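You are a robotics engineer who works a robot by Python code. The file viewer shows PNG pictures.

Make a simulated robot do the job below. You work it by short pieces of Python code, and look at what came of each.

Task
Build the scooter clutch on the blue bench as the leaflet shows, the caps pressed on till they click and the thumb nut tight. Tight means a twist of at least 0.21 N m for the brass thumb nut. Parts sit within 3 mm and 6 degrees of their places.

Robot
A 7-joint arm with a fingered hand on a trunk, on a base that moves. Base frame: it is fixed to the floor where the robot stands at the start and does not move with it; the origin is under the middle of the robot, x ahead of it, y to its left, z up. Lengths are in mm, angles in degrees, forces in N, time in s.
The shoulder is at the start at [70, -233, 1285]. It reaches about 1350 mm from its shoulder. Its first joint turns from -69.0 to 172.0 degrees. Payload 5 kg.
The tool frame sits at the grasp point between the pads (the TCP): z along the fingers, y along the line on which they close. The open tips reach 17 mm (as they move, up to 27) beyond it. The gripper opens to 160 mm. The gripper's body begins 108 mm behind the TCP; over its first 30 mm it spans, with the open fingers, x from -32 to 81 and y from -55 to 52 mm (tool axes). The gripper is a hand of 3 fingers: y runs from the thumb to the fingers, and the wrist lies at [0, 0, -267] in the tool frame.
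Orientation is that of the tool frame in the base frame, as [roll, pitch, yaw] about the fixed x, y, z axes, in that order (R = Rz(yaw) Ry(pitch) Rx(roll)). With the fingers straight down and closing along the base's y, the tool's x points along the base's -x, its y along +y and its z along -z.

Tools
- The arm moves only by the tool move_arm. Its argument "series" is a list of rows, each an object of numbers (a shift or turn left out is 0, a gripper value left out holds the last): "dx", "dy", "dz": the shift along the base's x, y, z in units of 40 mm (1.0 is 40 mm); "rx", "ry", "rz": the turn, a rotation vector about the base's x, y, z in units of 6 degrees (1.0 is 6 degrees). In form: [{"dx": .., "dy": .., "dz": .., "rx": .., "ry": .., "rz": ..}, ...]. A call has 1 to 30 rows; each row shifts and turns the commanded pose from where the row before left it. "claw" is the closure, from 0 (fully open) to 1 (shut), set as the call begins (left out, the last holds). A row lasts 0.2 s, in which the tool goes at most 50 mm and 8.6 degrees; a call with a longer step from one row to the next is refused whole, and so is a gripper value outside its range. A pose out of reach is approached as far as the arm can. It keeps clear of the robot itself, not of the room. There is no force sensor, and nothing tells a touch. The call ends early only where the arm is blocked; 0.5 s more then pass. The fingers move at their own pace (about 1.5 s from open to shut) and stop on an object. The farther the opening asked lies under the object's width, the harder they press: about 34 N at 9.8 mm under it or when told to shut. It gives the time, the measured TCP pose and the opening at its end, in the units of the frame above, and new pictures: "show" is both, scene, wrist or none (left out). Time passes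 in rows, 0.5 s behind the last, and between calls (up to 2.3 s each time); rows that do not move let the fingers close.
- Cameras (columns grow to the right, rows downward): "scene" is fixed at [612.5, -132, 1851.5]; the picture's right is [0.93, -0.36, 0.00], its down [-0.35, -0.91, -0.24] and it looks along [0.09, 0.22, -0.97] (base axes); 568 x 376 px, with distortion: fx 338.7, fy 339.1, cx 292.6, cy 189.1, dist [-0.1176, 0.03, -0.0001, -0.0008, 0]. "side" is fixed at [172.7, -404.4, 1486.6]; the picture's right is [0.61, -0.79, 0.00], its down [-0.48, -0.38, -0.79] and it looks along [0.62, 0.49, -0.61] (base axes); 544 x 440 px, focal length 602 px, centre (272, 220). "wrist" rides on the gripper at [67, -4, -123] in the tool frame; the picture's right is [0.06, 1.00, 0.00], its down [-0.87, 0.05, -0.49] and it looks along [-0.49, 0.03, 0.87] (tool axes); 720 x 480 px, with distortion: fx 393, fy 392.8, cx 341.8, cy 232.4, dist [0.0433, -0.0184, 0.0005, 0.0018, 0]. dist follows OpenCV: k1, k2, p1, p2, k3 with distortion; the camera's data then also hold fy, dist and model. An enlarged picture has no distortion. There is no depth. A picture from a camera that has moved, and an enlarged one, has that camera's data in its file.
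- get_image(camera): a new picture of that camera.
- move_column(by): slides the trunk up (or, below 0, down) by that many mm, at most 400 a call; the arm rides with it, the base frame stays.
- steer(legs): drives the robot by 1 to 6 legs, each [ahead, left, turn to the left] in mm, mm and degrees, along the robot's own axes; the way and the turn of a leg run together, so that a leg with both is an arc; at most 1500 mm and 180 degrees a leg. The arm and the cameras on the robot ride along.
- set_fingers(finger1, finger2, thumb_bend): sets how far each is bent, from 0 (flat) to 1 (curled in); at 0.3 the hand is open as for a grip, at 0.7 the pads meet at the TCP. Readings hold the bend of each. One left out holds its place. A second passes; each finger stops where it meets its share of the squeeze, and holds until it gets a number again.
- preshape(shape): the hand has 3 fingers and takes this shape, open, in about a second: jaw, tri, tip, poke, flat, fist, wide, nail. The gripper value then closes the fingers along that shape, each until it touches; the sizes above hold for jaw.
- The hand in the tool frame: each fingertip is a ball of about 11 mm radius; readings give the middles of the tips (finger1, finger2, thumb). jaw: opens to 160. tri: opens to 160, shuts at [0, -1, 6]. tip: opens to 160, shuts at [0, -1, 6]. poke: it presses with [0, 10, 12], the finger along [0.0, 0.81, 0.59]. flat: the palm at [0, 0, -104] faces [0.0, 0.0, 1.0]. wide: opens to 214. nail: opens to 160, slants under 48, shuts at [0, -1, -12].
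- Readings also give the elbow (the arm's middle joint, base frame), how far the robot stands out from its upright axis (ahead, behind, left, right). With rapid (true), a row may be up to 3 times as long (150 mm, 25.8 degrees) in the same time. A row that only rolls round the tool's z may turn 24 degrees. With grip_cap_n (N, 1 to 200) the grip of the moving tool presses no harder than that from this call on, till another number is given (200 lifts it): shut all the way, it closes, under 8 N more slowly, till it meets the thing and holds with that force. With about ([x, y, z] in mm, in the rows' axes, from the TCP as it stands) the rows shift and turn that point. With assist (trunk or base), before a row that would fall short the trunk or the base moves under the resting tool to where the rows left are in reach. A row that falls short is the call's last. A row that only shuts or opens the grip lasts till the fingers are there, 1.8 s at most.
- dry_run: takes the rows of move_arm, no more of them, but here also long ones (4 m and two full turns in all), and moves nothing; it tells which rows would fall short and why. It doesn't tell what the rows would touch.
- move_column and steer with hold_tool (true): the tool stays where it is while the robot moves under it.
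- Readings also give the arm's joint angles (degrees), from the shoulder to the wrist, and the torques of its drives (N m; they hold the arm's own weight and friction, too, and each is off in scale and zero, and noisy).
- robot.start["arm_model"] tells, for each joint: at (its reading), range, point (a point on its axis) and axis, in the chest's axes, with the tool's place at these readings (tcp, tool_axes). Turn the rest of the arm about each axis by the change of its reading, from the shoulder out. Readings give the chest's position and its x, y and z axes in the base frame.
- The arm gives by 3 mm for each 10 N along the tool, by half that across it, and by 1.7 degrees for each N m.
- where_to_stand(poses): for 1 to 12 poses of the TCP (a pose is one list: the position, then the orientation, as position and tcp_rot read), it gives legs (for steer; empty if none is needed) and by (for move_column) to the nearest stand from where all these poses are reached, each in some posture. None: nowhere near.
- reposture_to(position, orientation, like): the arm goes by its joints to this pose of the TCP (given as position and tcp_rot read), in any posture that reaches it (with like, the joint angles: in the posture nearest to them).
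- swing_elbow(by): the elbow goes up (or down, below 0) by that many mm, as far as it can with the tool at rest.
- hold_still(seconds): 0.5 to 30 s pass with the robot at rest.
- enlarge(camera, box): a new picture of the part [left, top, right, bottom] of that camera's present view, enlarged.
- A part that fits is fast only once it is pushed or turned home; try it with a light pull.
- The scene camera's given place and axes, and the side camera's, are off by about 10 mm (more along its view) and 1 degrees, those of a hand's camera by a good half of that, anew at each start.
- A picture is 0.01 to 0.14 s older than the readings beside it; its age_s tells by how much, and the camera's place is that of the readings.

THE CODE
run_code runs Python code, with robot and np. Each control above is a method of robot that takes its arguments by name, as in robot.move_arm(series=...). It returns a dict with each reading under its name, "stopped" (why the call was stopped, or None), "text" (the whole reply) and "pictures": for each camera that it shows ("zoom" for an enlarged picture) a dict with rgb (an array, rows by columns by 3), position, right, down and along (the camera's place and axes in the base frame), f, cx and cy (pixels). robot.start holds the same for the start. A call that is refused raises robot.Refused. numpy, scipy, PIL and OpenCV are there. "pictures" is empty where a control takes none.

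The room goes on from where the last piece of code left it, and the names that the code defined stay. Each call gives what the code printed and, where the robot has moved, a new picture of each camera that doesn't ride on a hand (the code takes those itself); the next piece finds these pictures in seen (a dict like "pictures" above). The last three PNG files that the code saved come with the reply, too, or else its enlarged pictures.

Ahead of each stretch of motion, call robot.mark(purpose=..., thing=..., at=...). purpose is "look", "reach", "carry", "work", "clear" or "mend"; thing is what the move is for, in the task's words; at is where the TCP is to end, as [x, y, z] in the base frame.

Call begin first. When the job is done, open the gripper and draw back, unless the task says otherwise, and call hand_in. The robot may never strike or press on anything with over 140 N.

Request:
begin()

```text
The code runs in /workdir/runs/start0.
clock: 0.0
position: [468.0, 353.9, 1151.6]
tcp_rot: [-180.0, -0.2, 180.0]
finger_gap: 159.9
shape: jaw
bend: [0.3, 0.3, 0.3]
fingertips: [[15.0, 89.7, 7.6], [-14.7, 90.1, 6.6], [0.0, -92.2, 5.4]]
joint angles: [120.2, -12.8, -88.6, 99.2, -79.1, 27.8, 115.1]
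joint torques: [39.87, 14.26, 16.7, -12.43, 0.16, 0.26, -0.01]
elbow: [534.3, -72.9, 1557.3]
trunk travel left (down, up): [-675.0, 265.0]
robot x, y, heading: [-3.7, 2.6, 0.2]
stands out: [638.0, 280.0, 457.0, 316.0]
chest position: [6.2, -0.1, 1284.0]
chest axes: [[1.0, 0.0, -0.0039], [0.0, 1.0, 0.0], [0.0039, 0.0, 1.0]]
at 0 s; pictures: scene, side
```

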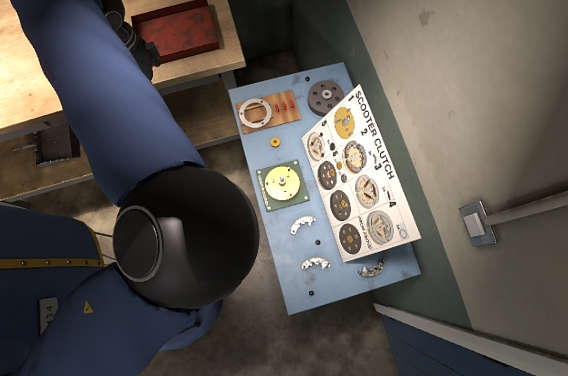

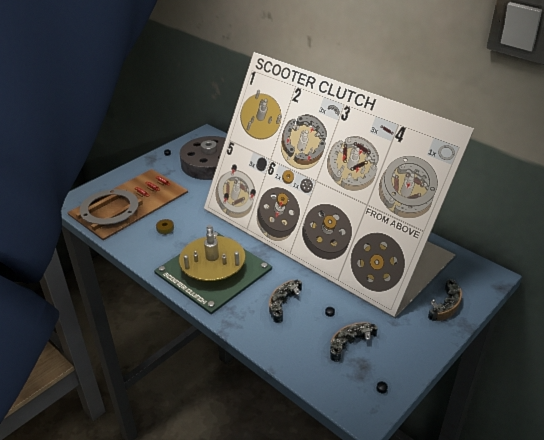

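```python
from PIL import Image
import os
print(robot.start.keys())
print(robot.start['arm_model'])
def save(p,name,scale=1):
    im=Image.fromarray(np.asarray(p['rgb']).astype(np.uint8))
    if scale!=1: im=im.resize((int(im.width*scale),int(im.height*scale)),Image.LANCZOS)
    im.save(name)
    return im.size
def info(p): return {k:v for k,v in p.items() if k!='rgb'}
for k,p in robot.start['pictures'].items(): print(k,info(p))
Z={}
for n,b in dict(a=[230,70,360,180],b=[320,100,470,230],c=[200,150,330,260]).items():
    r=robot.enlarge(camera='side',box=b)
    Z[n]=r['pictures']['zoom']
    print(save(Z[n],n+'.png'),info(Z[n]))
print(r['text'])
```

```text
dict_keys(['stopped', 'text', 'clock', 'position', 'tcp_rot', 'finger_gap', 'shape', 'bend', 'fingertips', 'joint angles', 'joint torques', 'elbow', 'trunk travel left (down, up)', 'robot x, y, heading', 'stands out', 'chest position', 'chest axes', 'pictures', 'arm_model'])
{'at': [120.18, -12.85, -88.57, 99.2, -79.14, 27.84, 115.1], 'range': [[-66.0, 170.0], [-23.0, 147.0], [-147.0, 147.0], [2.0, 144.0], [-84.0, 84.0], [-115.0, 115.0], [-172.0, 172.0]], 'point': [[65.0, -145.3, 0.8], [65.0, -233.2, 0.8], [206.6, -195.8, 83.9], [529.5, -71.6, 274.5], [416.9, 335.6, 220.7], [457.3, 354.2, 137.7], [457.7, 354.3, 82.7]], 'axis': [[0.0, -1.0, 0.0], [0.5061, 0.0, -0.8625], [0.8409, 0.2224, 0.4934], [-0.5012, -0.0243, 0.865], [0.7974, 0.3754, 0.4725], [-0.4246, 0.9054, -0.0028], [0.0069, 0.0001, -1.0]], 'slides': [False, False, False, False, False, False, False], 'tcp': [459.2, 354.3, -129.1], 'tool_axes': [[-1.0, -0.0004, -0.0069], [-0.0004, 1.0, 0.0001], [0.0069, 0.0001, -1.0]]}
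scene {'position': array([ 612.5, -132. , 1851.5]), 'right': array([ 0.9327, -0.3607,  0.    ]), 'down': array([-0.3504, -0.9059, -0.2381]), 'along': array([ 0.0859,  0.222 , -0.9712]), 'f': 338.7, 'cx': 292.6, 'cy': 189.1, 'fy': 339.1, 'dist': array([-1.176e-01,  3.000e-02, -1.000e-04, -8.000e-04,  0.000e+00]), 'model': 'radial', 'age_s': 0.12}
wrist {'position': array([ 402. ,  348.6, 1273.4]), 'right': array([-0.0631,  0.998 ,  0.0011]), 'down': array([0.8692, 0.0545, 0.4916]), 'along': array([ 0.4905,  0.0319, -0.8709]), 'f': 393.0, 'cx': 341.8, 'cy': 232.4, 'fy': 392.8, 'dist': array([ 0.0433, -0.0184,  0.0005,  0.0018,  0.    ]), 'model': 'radial', 'age_s': 0.126}
side {'position': array([ 172.7, -404.4, 1486.6]), 'right': array([ 0.6148, -0.7886,  0.    ]), 'down': array([-0.4822, -0.376 , -0.7913]), 'along': array([ 0.624 ,  0.4865, -0.6115]), 'f': 601.6, 'cx': 272.0, 'cy': 220.0, 'age_s': 0.108}
(544, 440) {'position': array([ 172.7, -404.4, 1486.6]), 'right': array([ 0.6148, -0.7886,  0.    ]), 'down': array([-0.4822, -0.376 , -0.7913]), 'along': array([ 0.624 ,  0.4865, -0.6115]), 'f': 2406.3, 'cx': 180.0, 'cy': 600.0, 'age_s': 0.108}
(544, 440) {'position': array([ 172.7, -404.4, 1486.6]), 'right': array([ 0.6148, -0.7886,  0.    ]), 'down': array([-0.4822, -0.376 , -0.7913]), 'along': array([ 0.624 ,  0.4865, -0.6115]), 'f': 2036.1, 'cx': -144.3, 'cy': 406.2, 'age_s': 0.108}
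(544, 440) {'position': array([ 172.7, -404.4, 1486.6]), 'right': array([ 0.6148, -0.7886,  0.    ]), 'down': array([-0.4822, -0.376 , -0.7913]), 'along': array([ 0.624 ,  0.4865, -0.6115]), 'f': 2406.3, 'cx': 300.0, 'cy': 280.0, 'age_s': 0.108}
4.00 times; it has an f, cx and cy of its own
at 0 s; pictures: a.png, b.png, c.png
```

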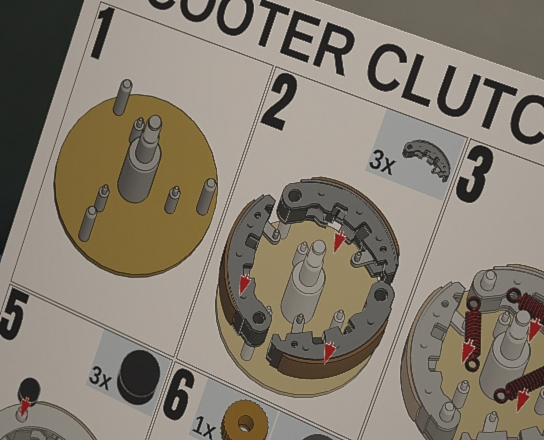

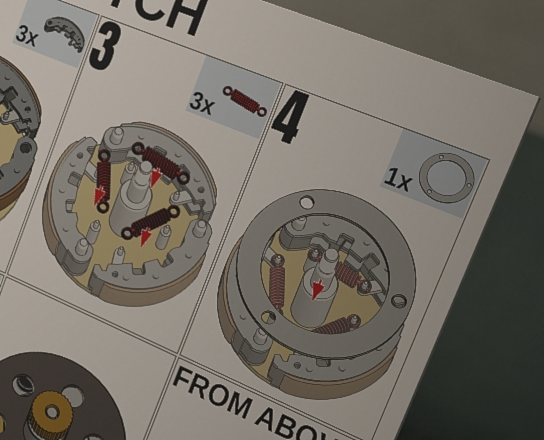

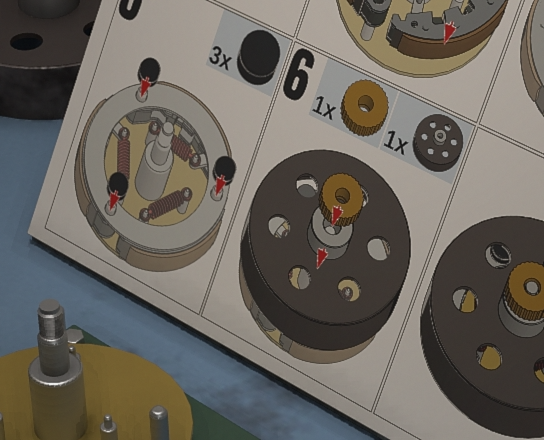

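```python
def zoom(cam,b,n=None,scale=1.6):
    r=robot.enlarge(camera=cam,box=b)
    p=r['pictures']['zoom']
    if n:
        Z[n]=p
        save(p,n+'.png',scale)
    return p
zoom('side',[270,108,340,175],'a',2)
zoom('side',[320,128,390,195],'b',2)
zoom('side',[375,150,445,220],'c',2)
```

```text
at 0 s; pictures: a.png, b.png, c.png
```

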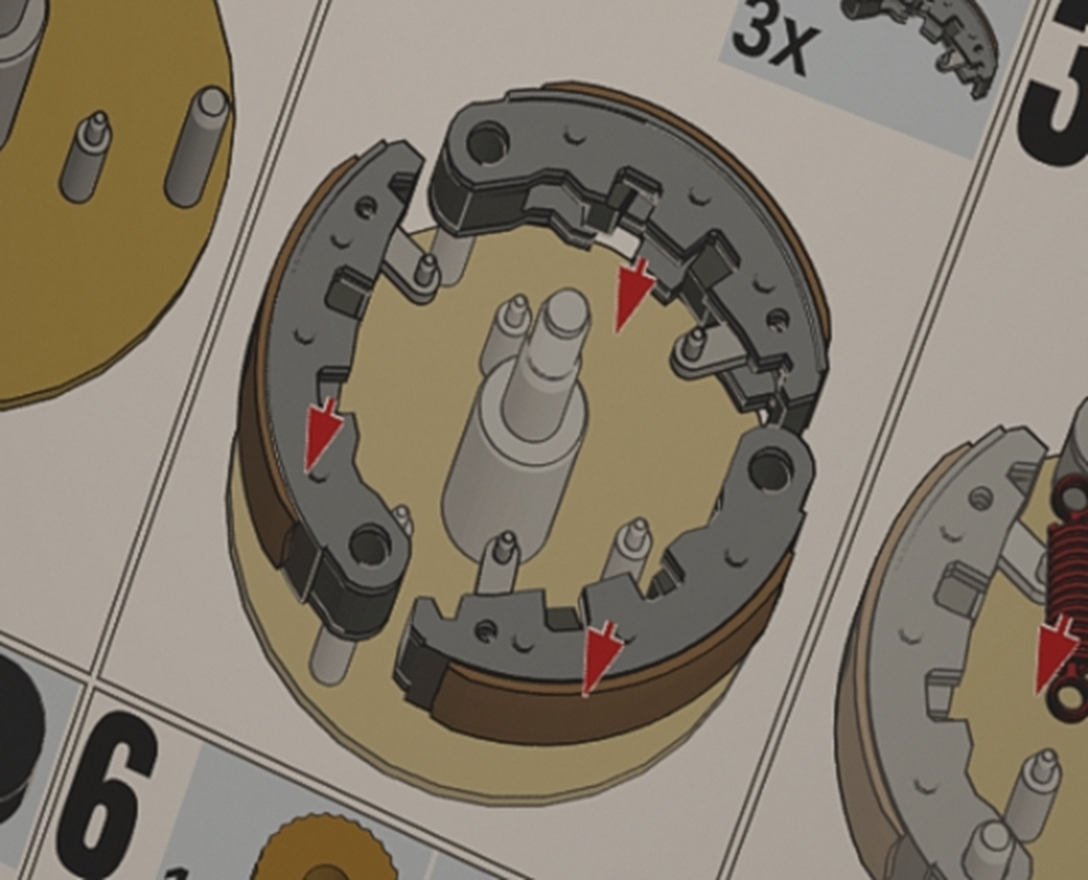

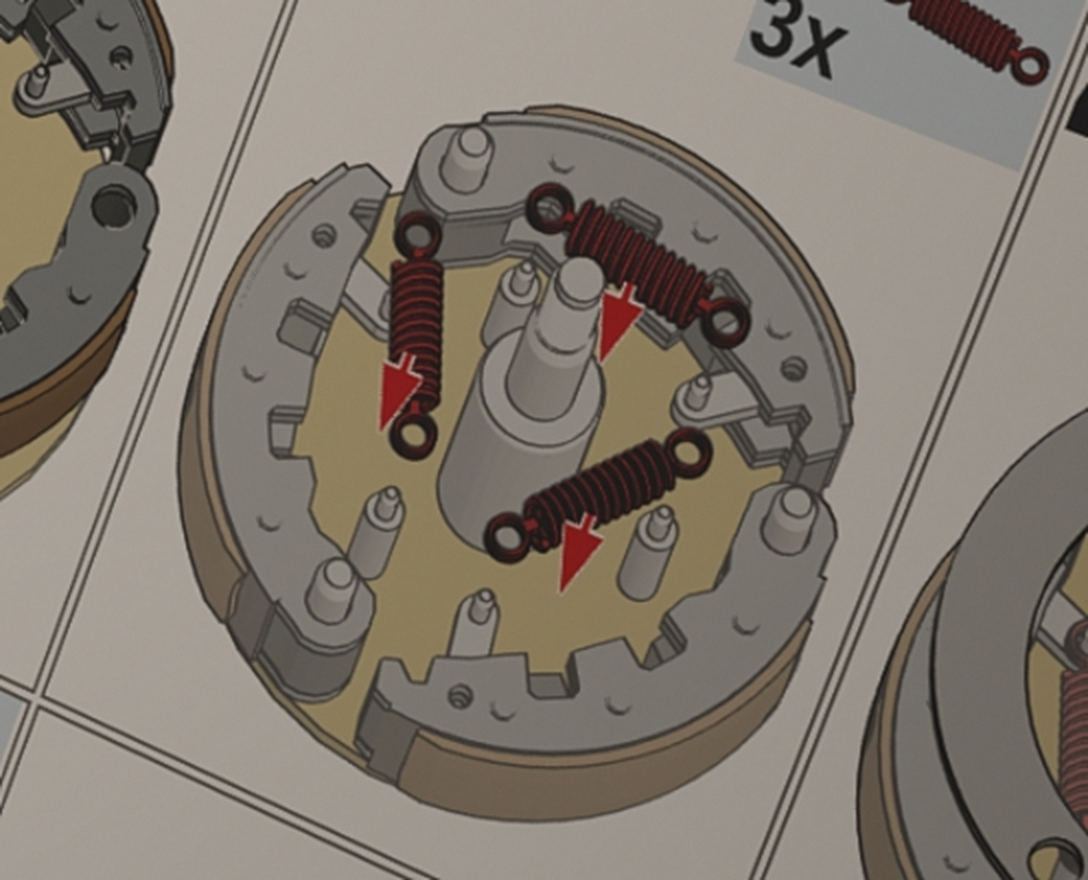

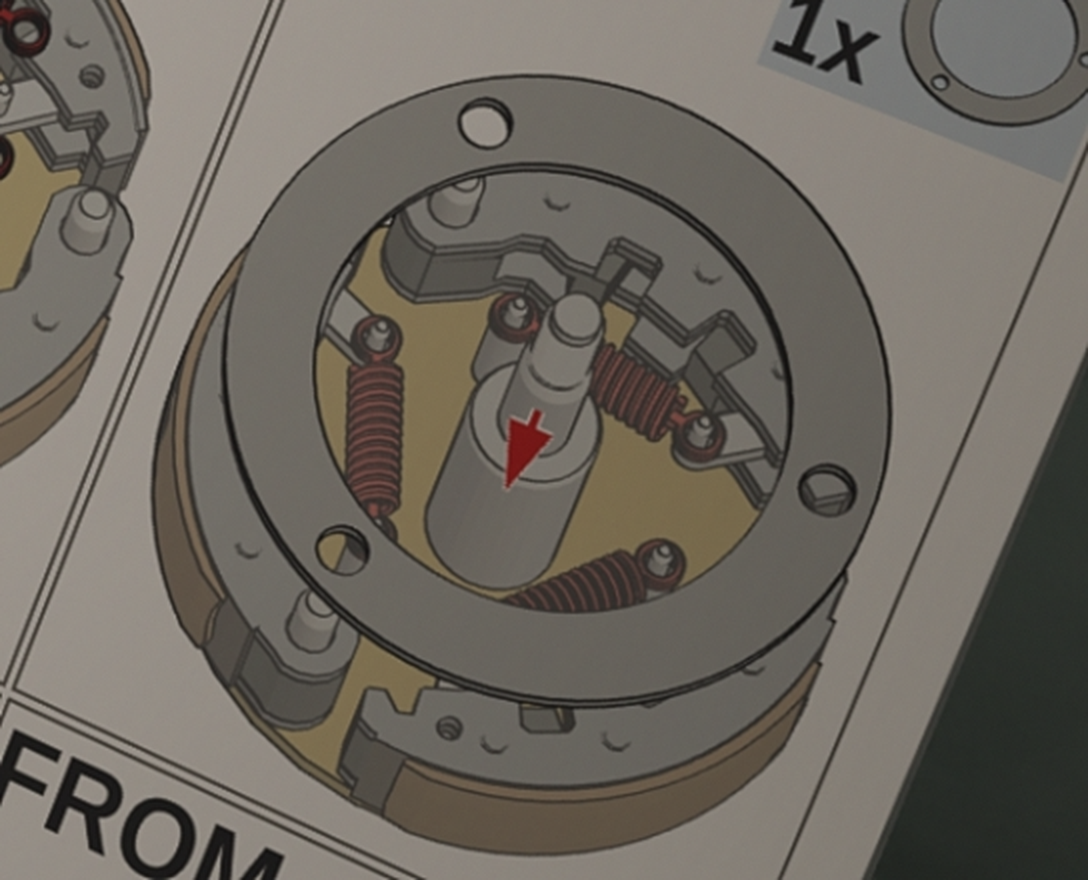

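```python
zoom('side',[165,220,255,300],'sbase',2)
zoom('side',[70,165,190,245],'sboard',2)
zoom('side',[255,270,405,400],'sshoes',2)
```

```text
at 0 s; pictures: sbase.png, sboard.png, sshoes.png
```

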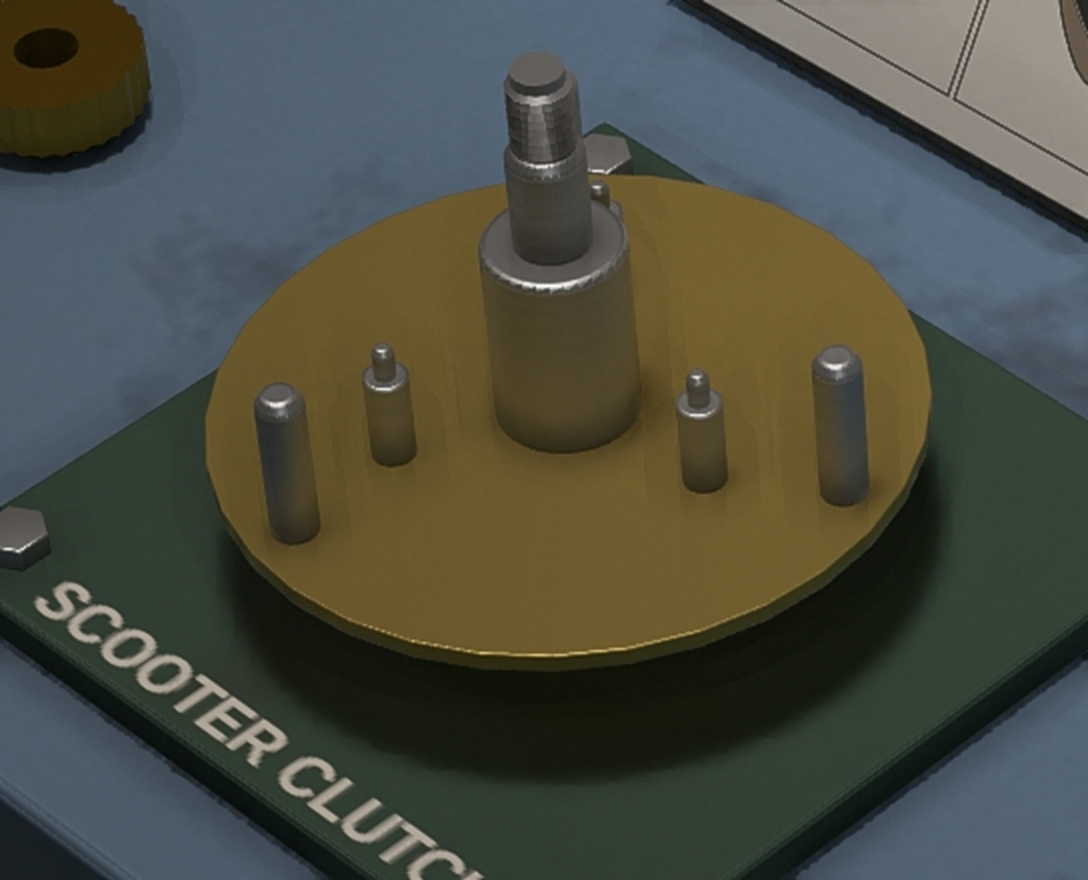

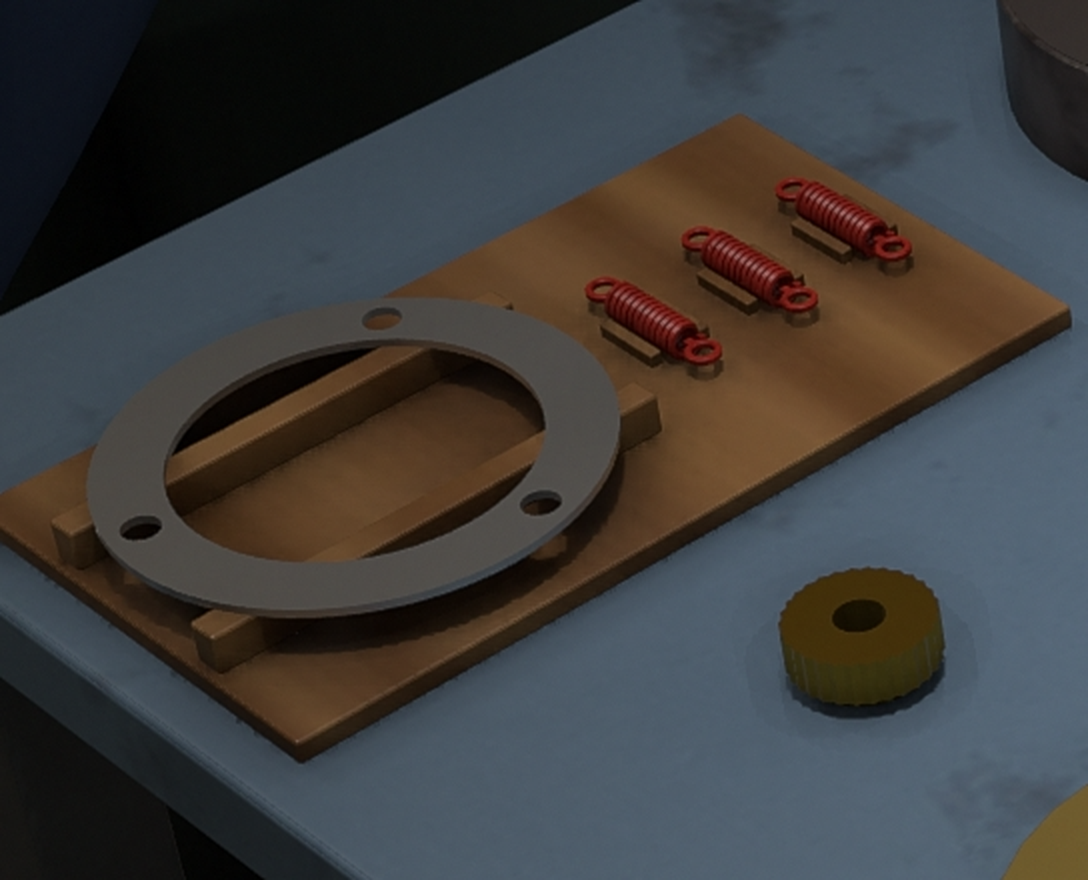

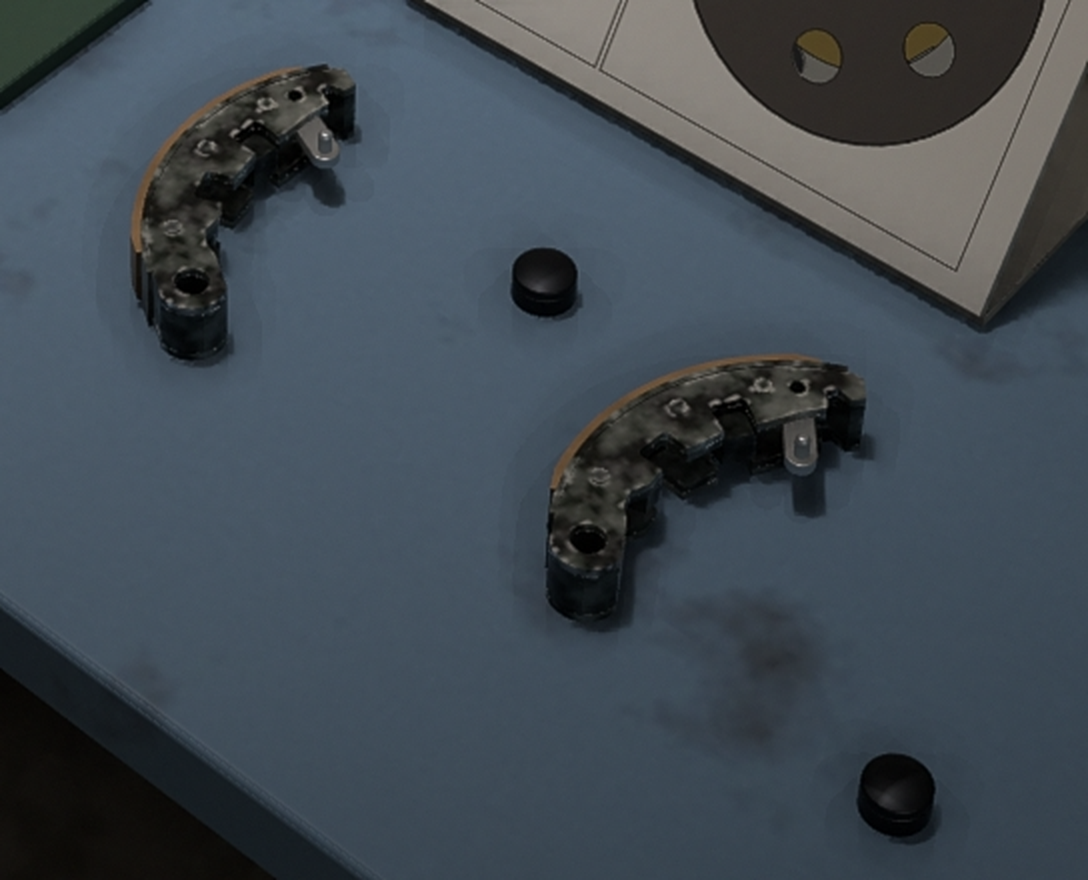

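```python
zoom('scene',[235,150,330,215],'cbase',2)
zoom('scene',[230,70,350,155],'cboard',2)
zoom('scene',[275,205,400,305],'cshoes',2)
```

```text
at 0 s; pictures: cbase.png, cboard.png, cshoes.png
```

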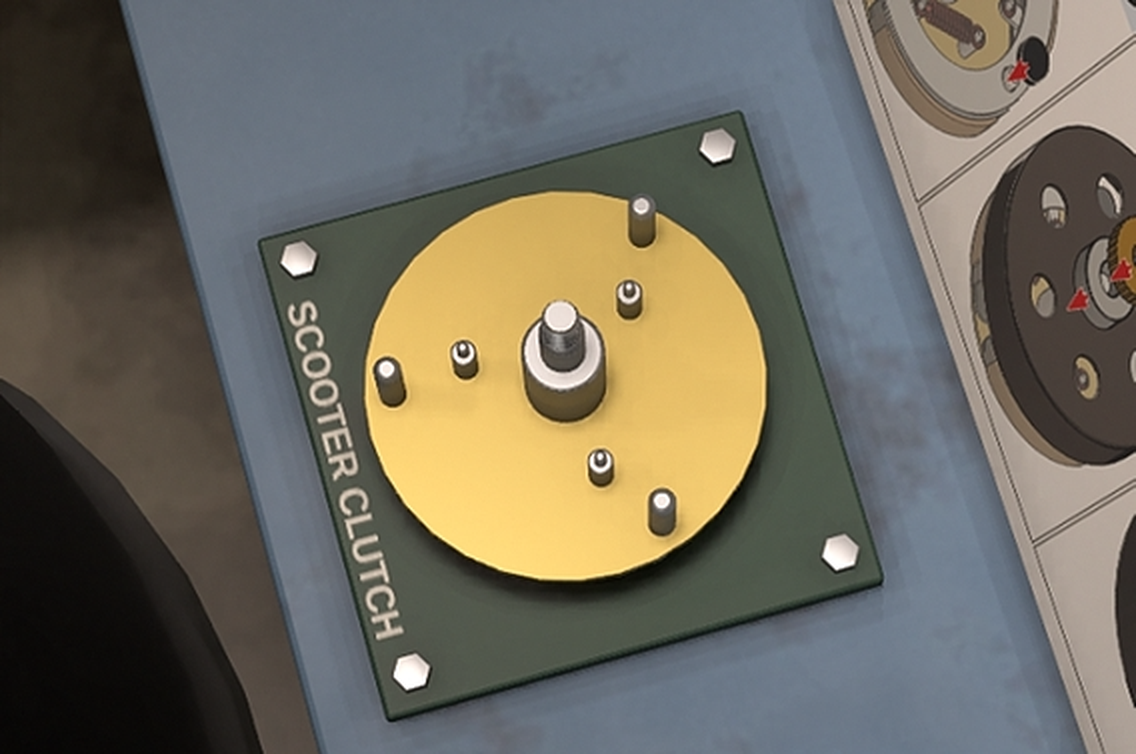

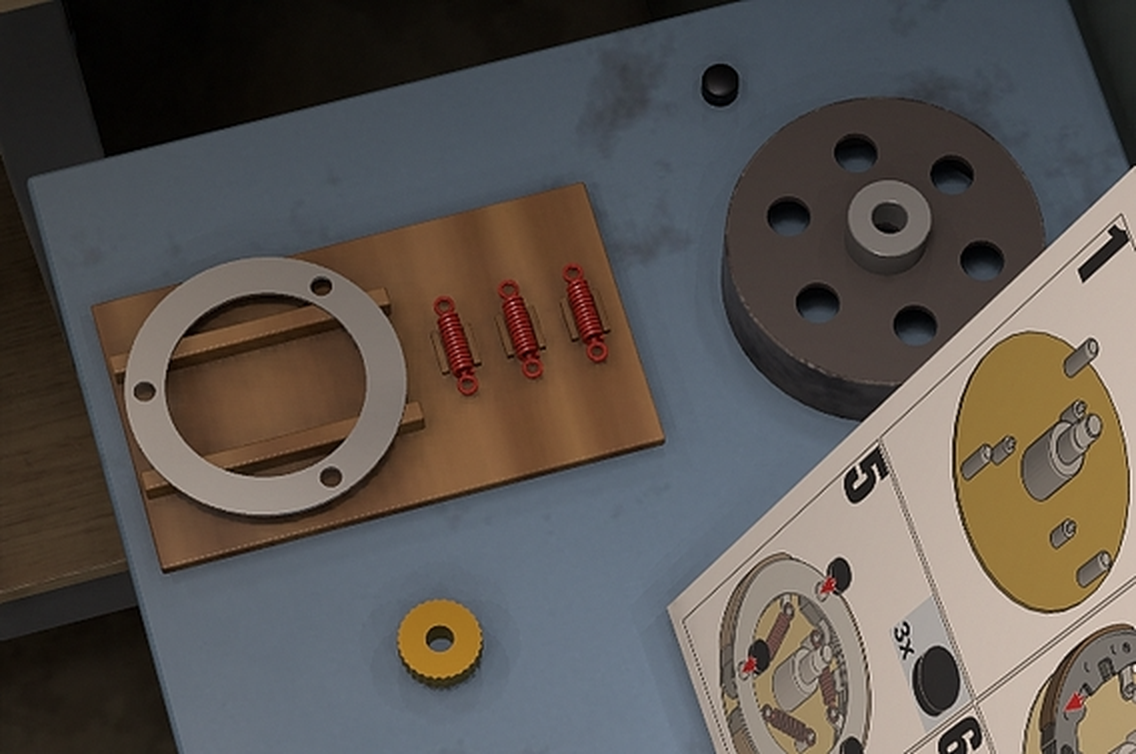

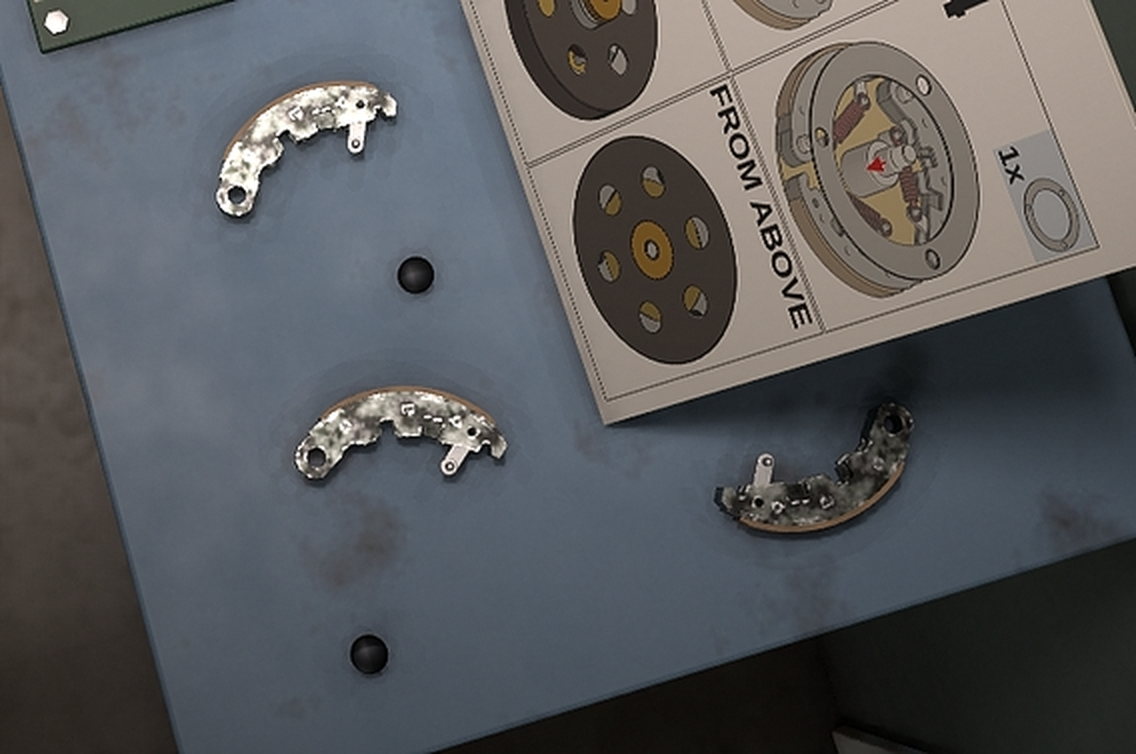

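```python
import cv2
from scipy.spatial.transform import Rotation as Rot
from scipy.optimize import least_squares
np.set_printoptions(precision=2,suppress=True,linewidth=150)
def ray(p,u,v):
    f=p['f']; fy=p.get('fy',f)
    if 'dist' in p and p['dist'] is not None:
        K=np.array([[f,0,p['cx']],[0,fy,p['cy']],[0,0,1.]])
        x,y=cv2.undistortPoints(np.array([[[u,v]]],float),K,np.array(p['dist'],float))[0,0]
    else: x,y=(u-p['cx'])/f,(v-p['cy'])/fy
    d=np.array(p['along'])+x*np.array(p['right'])+y*np.array(p['down'])
    return np.array(p['position'],float),d/np.linalg.norm(d)
def tri(rays):
    A=np.zeros((3,3));b=np.zeros(3)
    for o,d in rays:
        M=np.eye(3)-np.outer(d,d);A+=M;b+=M@o
    X=np.linalg.solve(A,b)
    return X,[float(np.linalg.norm(np.cross(X-o,d))) for o,d in rays]
def onz(r,z):
    o,d=r; return o+d*(z-o[2])/d[2]
def zr(n,u,v,s=2): return ray(Z[n],(u+.5)/s-.5,(v+.5)/s-.5)
pts={'shaft':(('sbase',538,72),('cbase',561,317)),
'pinA':(('sbase',279,397),('cbase',386,369)),
'pinB':(('sbase',836,357),('cbase',661,500)),
'postA':(('sbase',382,349),('cbase',463,347)),
'postB':(('sbase',697,374),('cbase',600,456)),
'boltNW':(('sbase',15,525),('cbase',298,258)),
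'boltNE':(('sbase',605,150),('cbase',716,145)),
'nut':(('sboard',859,615),('cboard',440,638)),
'ringh1':(('sboard',140,527),('cboard',144,391)),
'ringh2':(('sboard',381,318),('cboard',321,286)),
'ringh3':(('sboard',540,502),('cboard',331,476)),
'boardSE':(('sboard',1070,310),('cboard',664,440)),
'boardNE':(('sboard',742,114),('cboard',583,183)),
'boardSW':(('sboard',301,741),('cboard',163,569)),
'spr1a':(('sboard',602,289),('cboard',444,305)),
'spr1b':(('sboard',703,350),('cboard',468,385)),
'shoe1h':(('sshoes',191,281),('cshoes',236,194)),
'shoe2h':(('sshoes',588,539),('cshoes',316,457)),
'shoe1p':(('sshoes',325,135),('cshoes',356,144)),
'shoe2p':(('sshoes',801,440),('cshoes',449,466)),
'cap1':(('sshoes',544,268),('cshoes',415,274)),
'cap2':(('sshoes',897,780),('cshoes',369,654)),
'leafS':(('sshoes',983,319),('cshoes',606,424)),
}
for k,(a,b) in pts.items():
    X,e=tri([zr(*a),zr(*b)]); print(k,X,np.array(e))
p=robot.get_image(camera='wrist')['pictures']['wrist']; save(p,'w.png',1.5)
zoom('side',[415,260,485,330],'sshoe3',2)
zoom('side',[150,120,240,195],'sdrum',2)
```

```text
shaft [682.25 121.49 914.47] [5.36 5.36]
pinA [638.4  134.27 877.84] [6.06 6.06]
pinB [691.35  76.39 879.64] [5.5 5.5]
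postA [658.96 134.28 872.65] [5.78 5.78]
postB [681.43  94.1  873.88] [5.59 5.59]
boltNW [628.22 184.21 833.31] [6.51 6.51]
boltNE [744.97 172.99 834.91] [6.17 6.17]
nut [710.32 261.6  834.2 ] [5.87 5.87]
ringh1 [641.4  393.96 835.61] [6.58 6.58]
ringh2 [717.94 411.02 836.26] [5.92 5.92]
ringh3 [694.83 335.77 836.74] [6.05 6.05]
boardSE [817.8  309.5  826.47] [5.24 5.24]
boardNE [828.39 421.6  825.97] [5.45 5.45]
boardSW [624.62 327.89 825.  ] [6.82 6.82]
spr1a [759.53 390.43 829.5 ] [5.6 5.6]
spr1b [756.12 355.3  830.82] [5.53 5.53]
shoe1h [660.22 -27.98 842.02] [5.61 5.61]
shoe2h [ 651.53 -136.33  844.28] [5.02 5.02]
shoe1p [712.73 -26.36 844.34] [4.95 4.95]
shoe2p [ 698.8  -158.1   846.75] [4.51 4.51]
cap1 [716.15 -83.42 835.41] [5.02 5.02]
cap2 [ 643.05 -213.41  838.1 ] [4.62 4.62]
leafS [ 765.1  -166.01  832.07] [4.47 4.47]
at 0 s; pictures: w.png, sshoe3.png, sdrum.png
```

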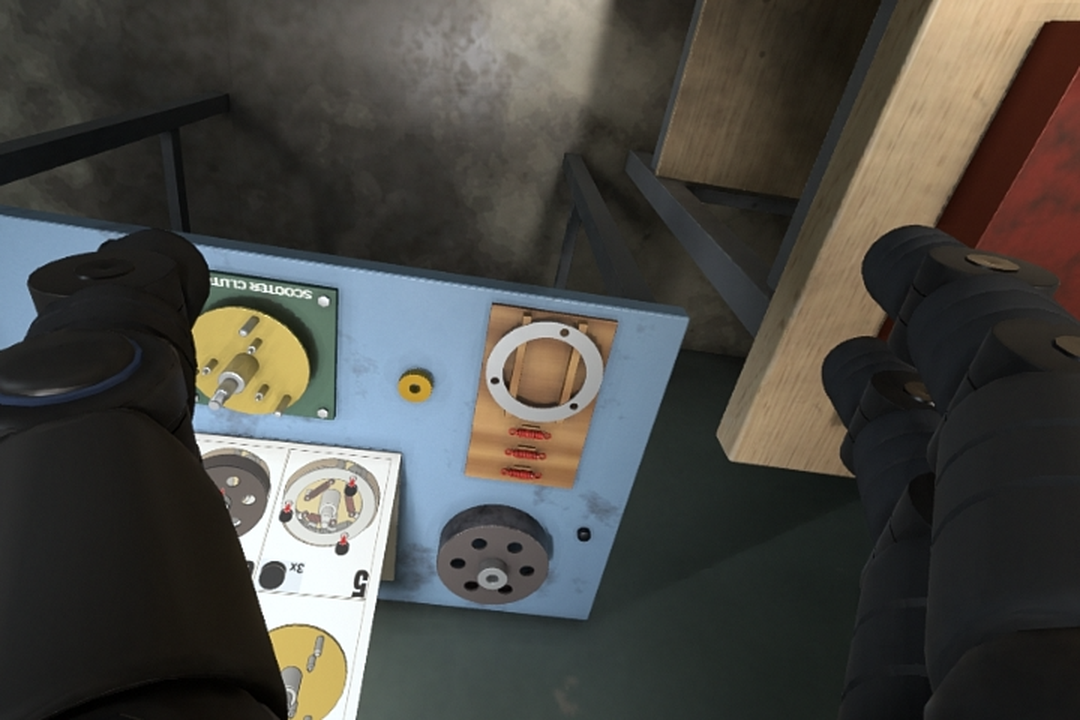

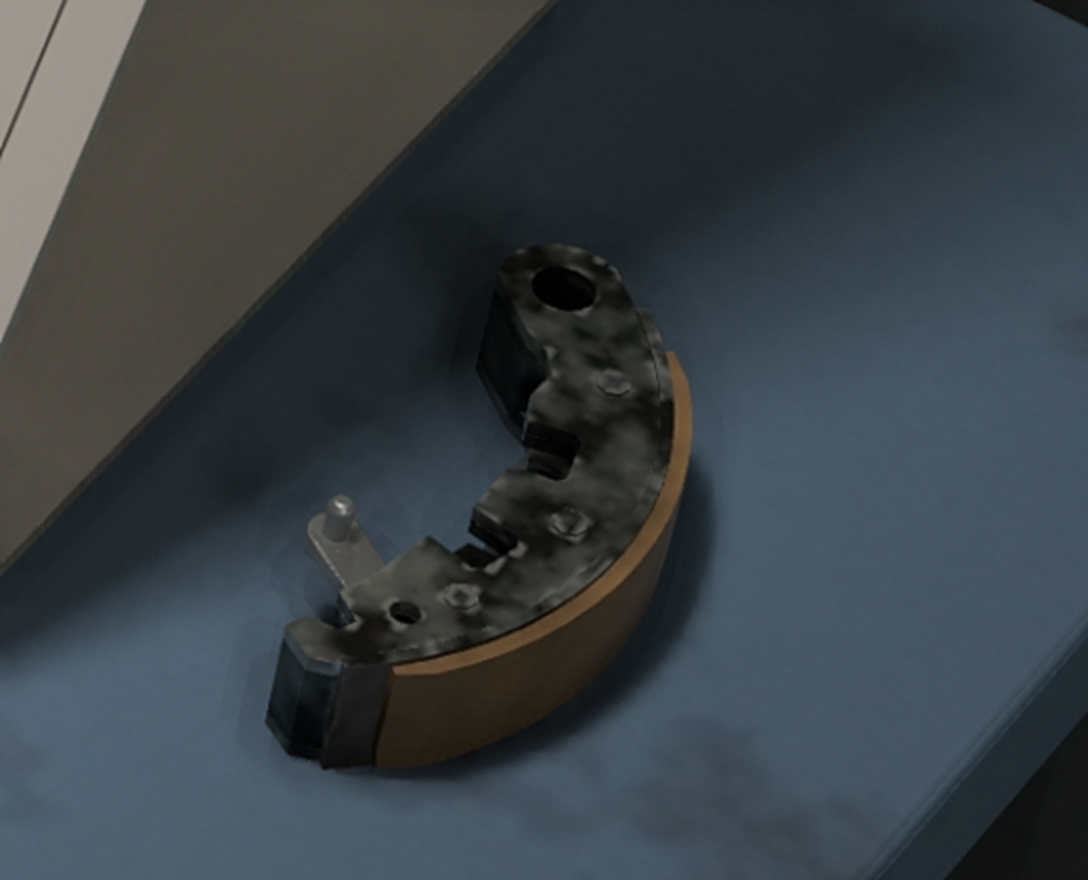

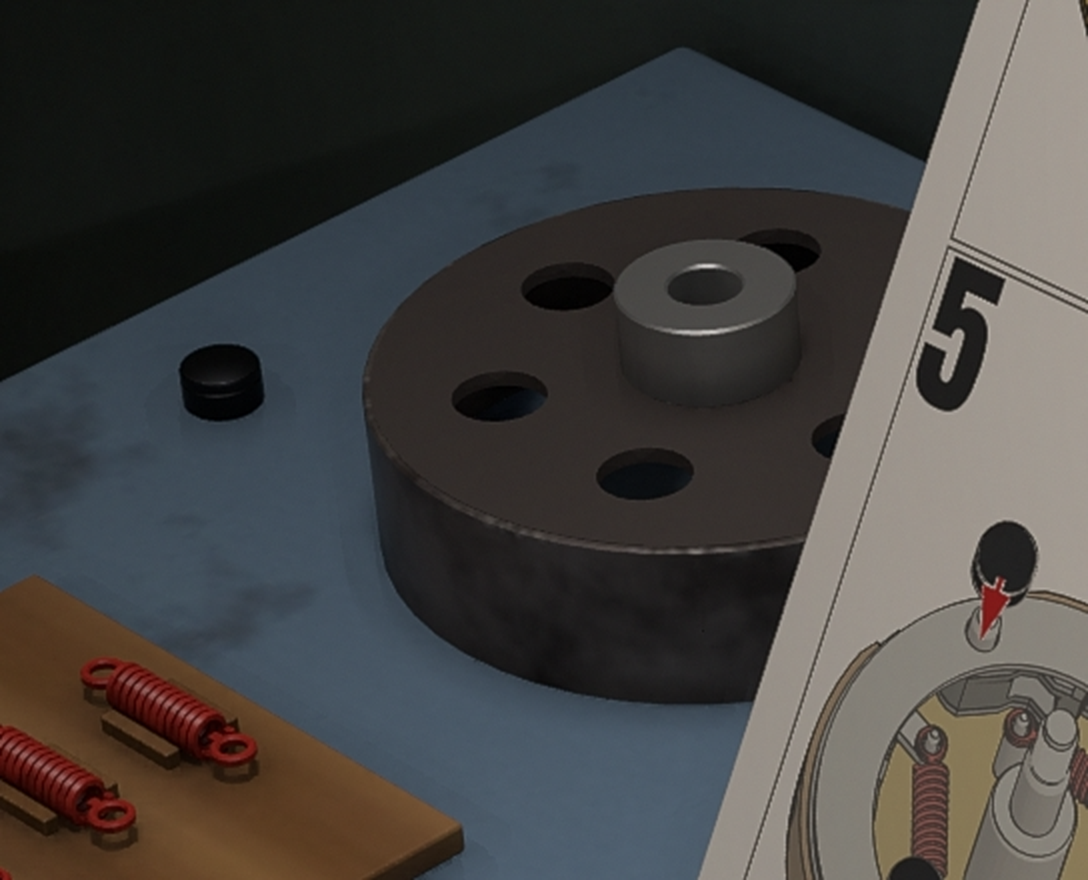

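```python
R0=robot.start
zoom('wrist',[120,175,300,295],'w0base',1.5)
zoom('wrist',[270,195,450,335],'w0board',1.5)
zoom('wrist',[260,305,440,425],'w0drum',1.5)
print(info(Z['w0base']))
```

```text
{'position': array([ 402. ,  348.6, 1273.4]), 'right': array([-0.06,  1.  ,  0.  ]), 'down': array([0.87, 0.05, 0.49]), 'along': array([ 0.49,  0.03, -0.87]), 'f': 1580.5, 'cx': 886.1, 'cy': 230.6, 'age_s': 0.126}
at 0 s; pictures: w0base.png, w0board.png, w0drum.png
```

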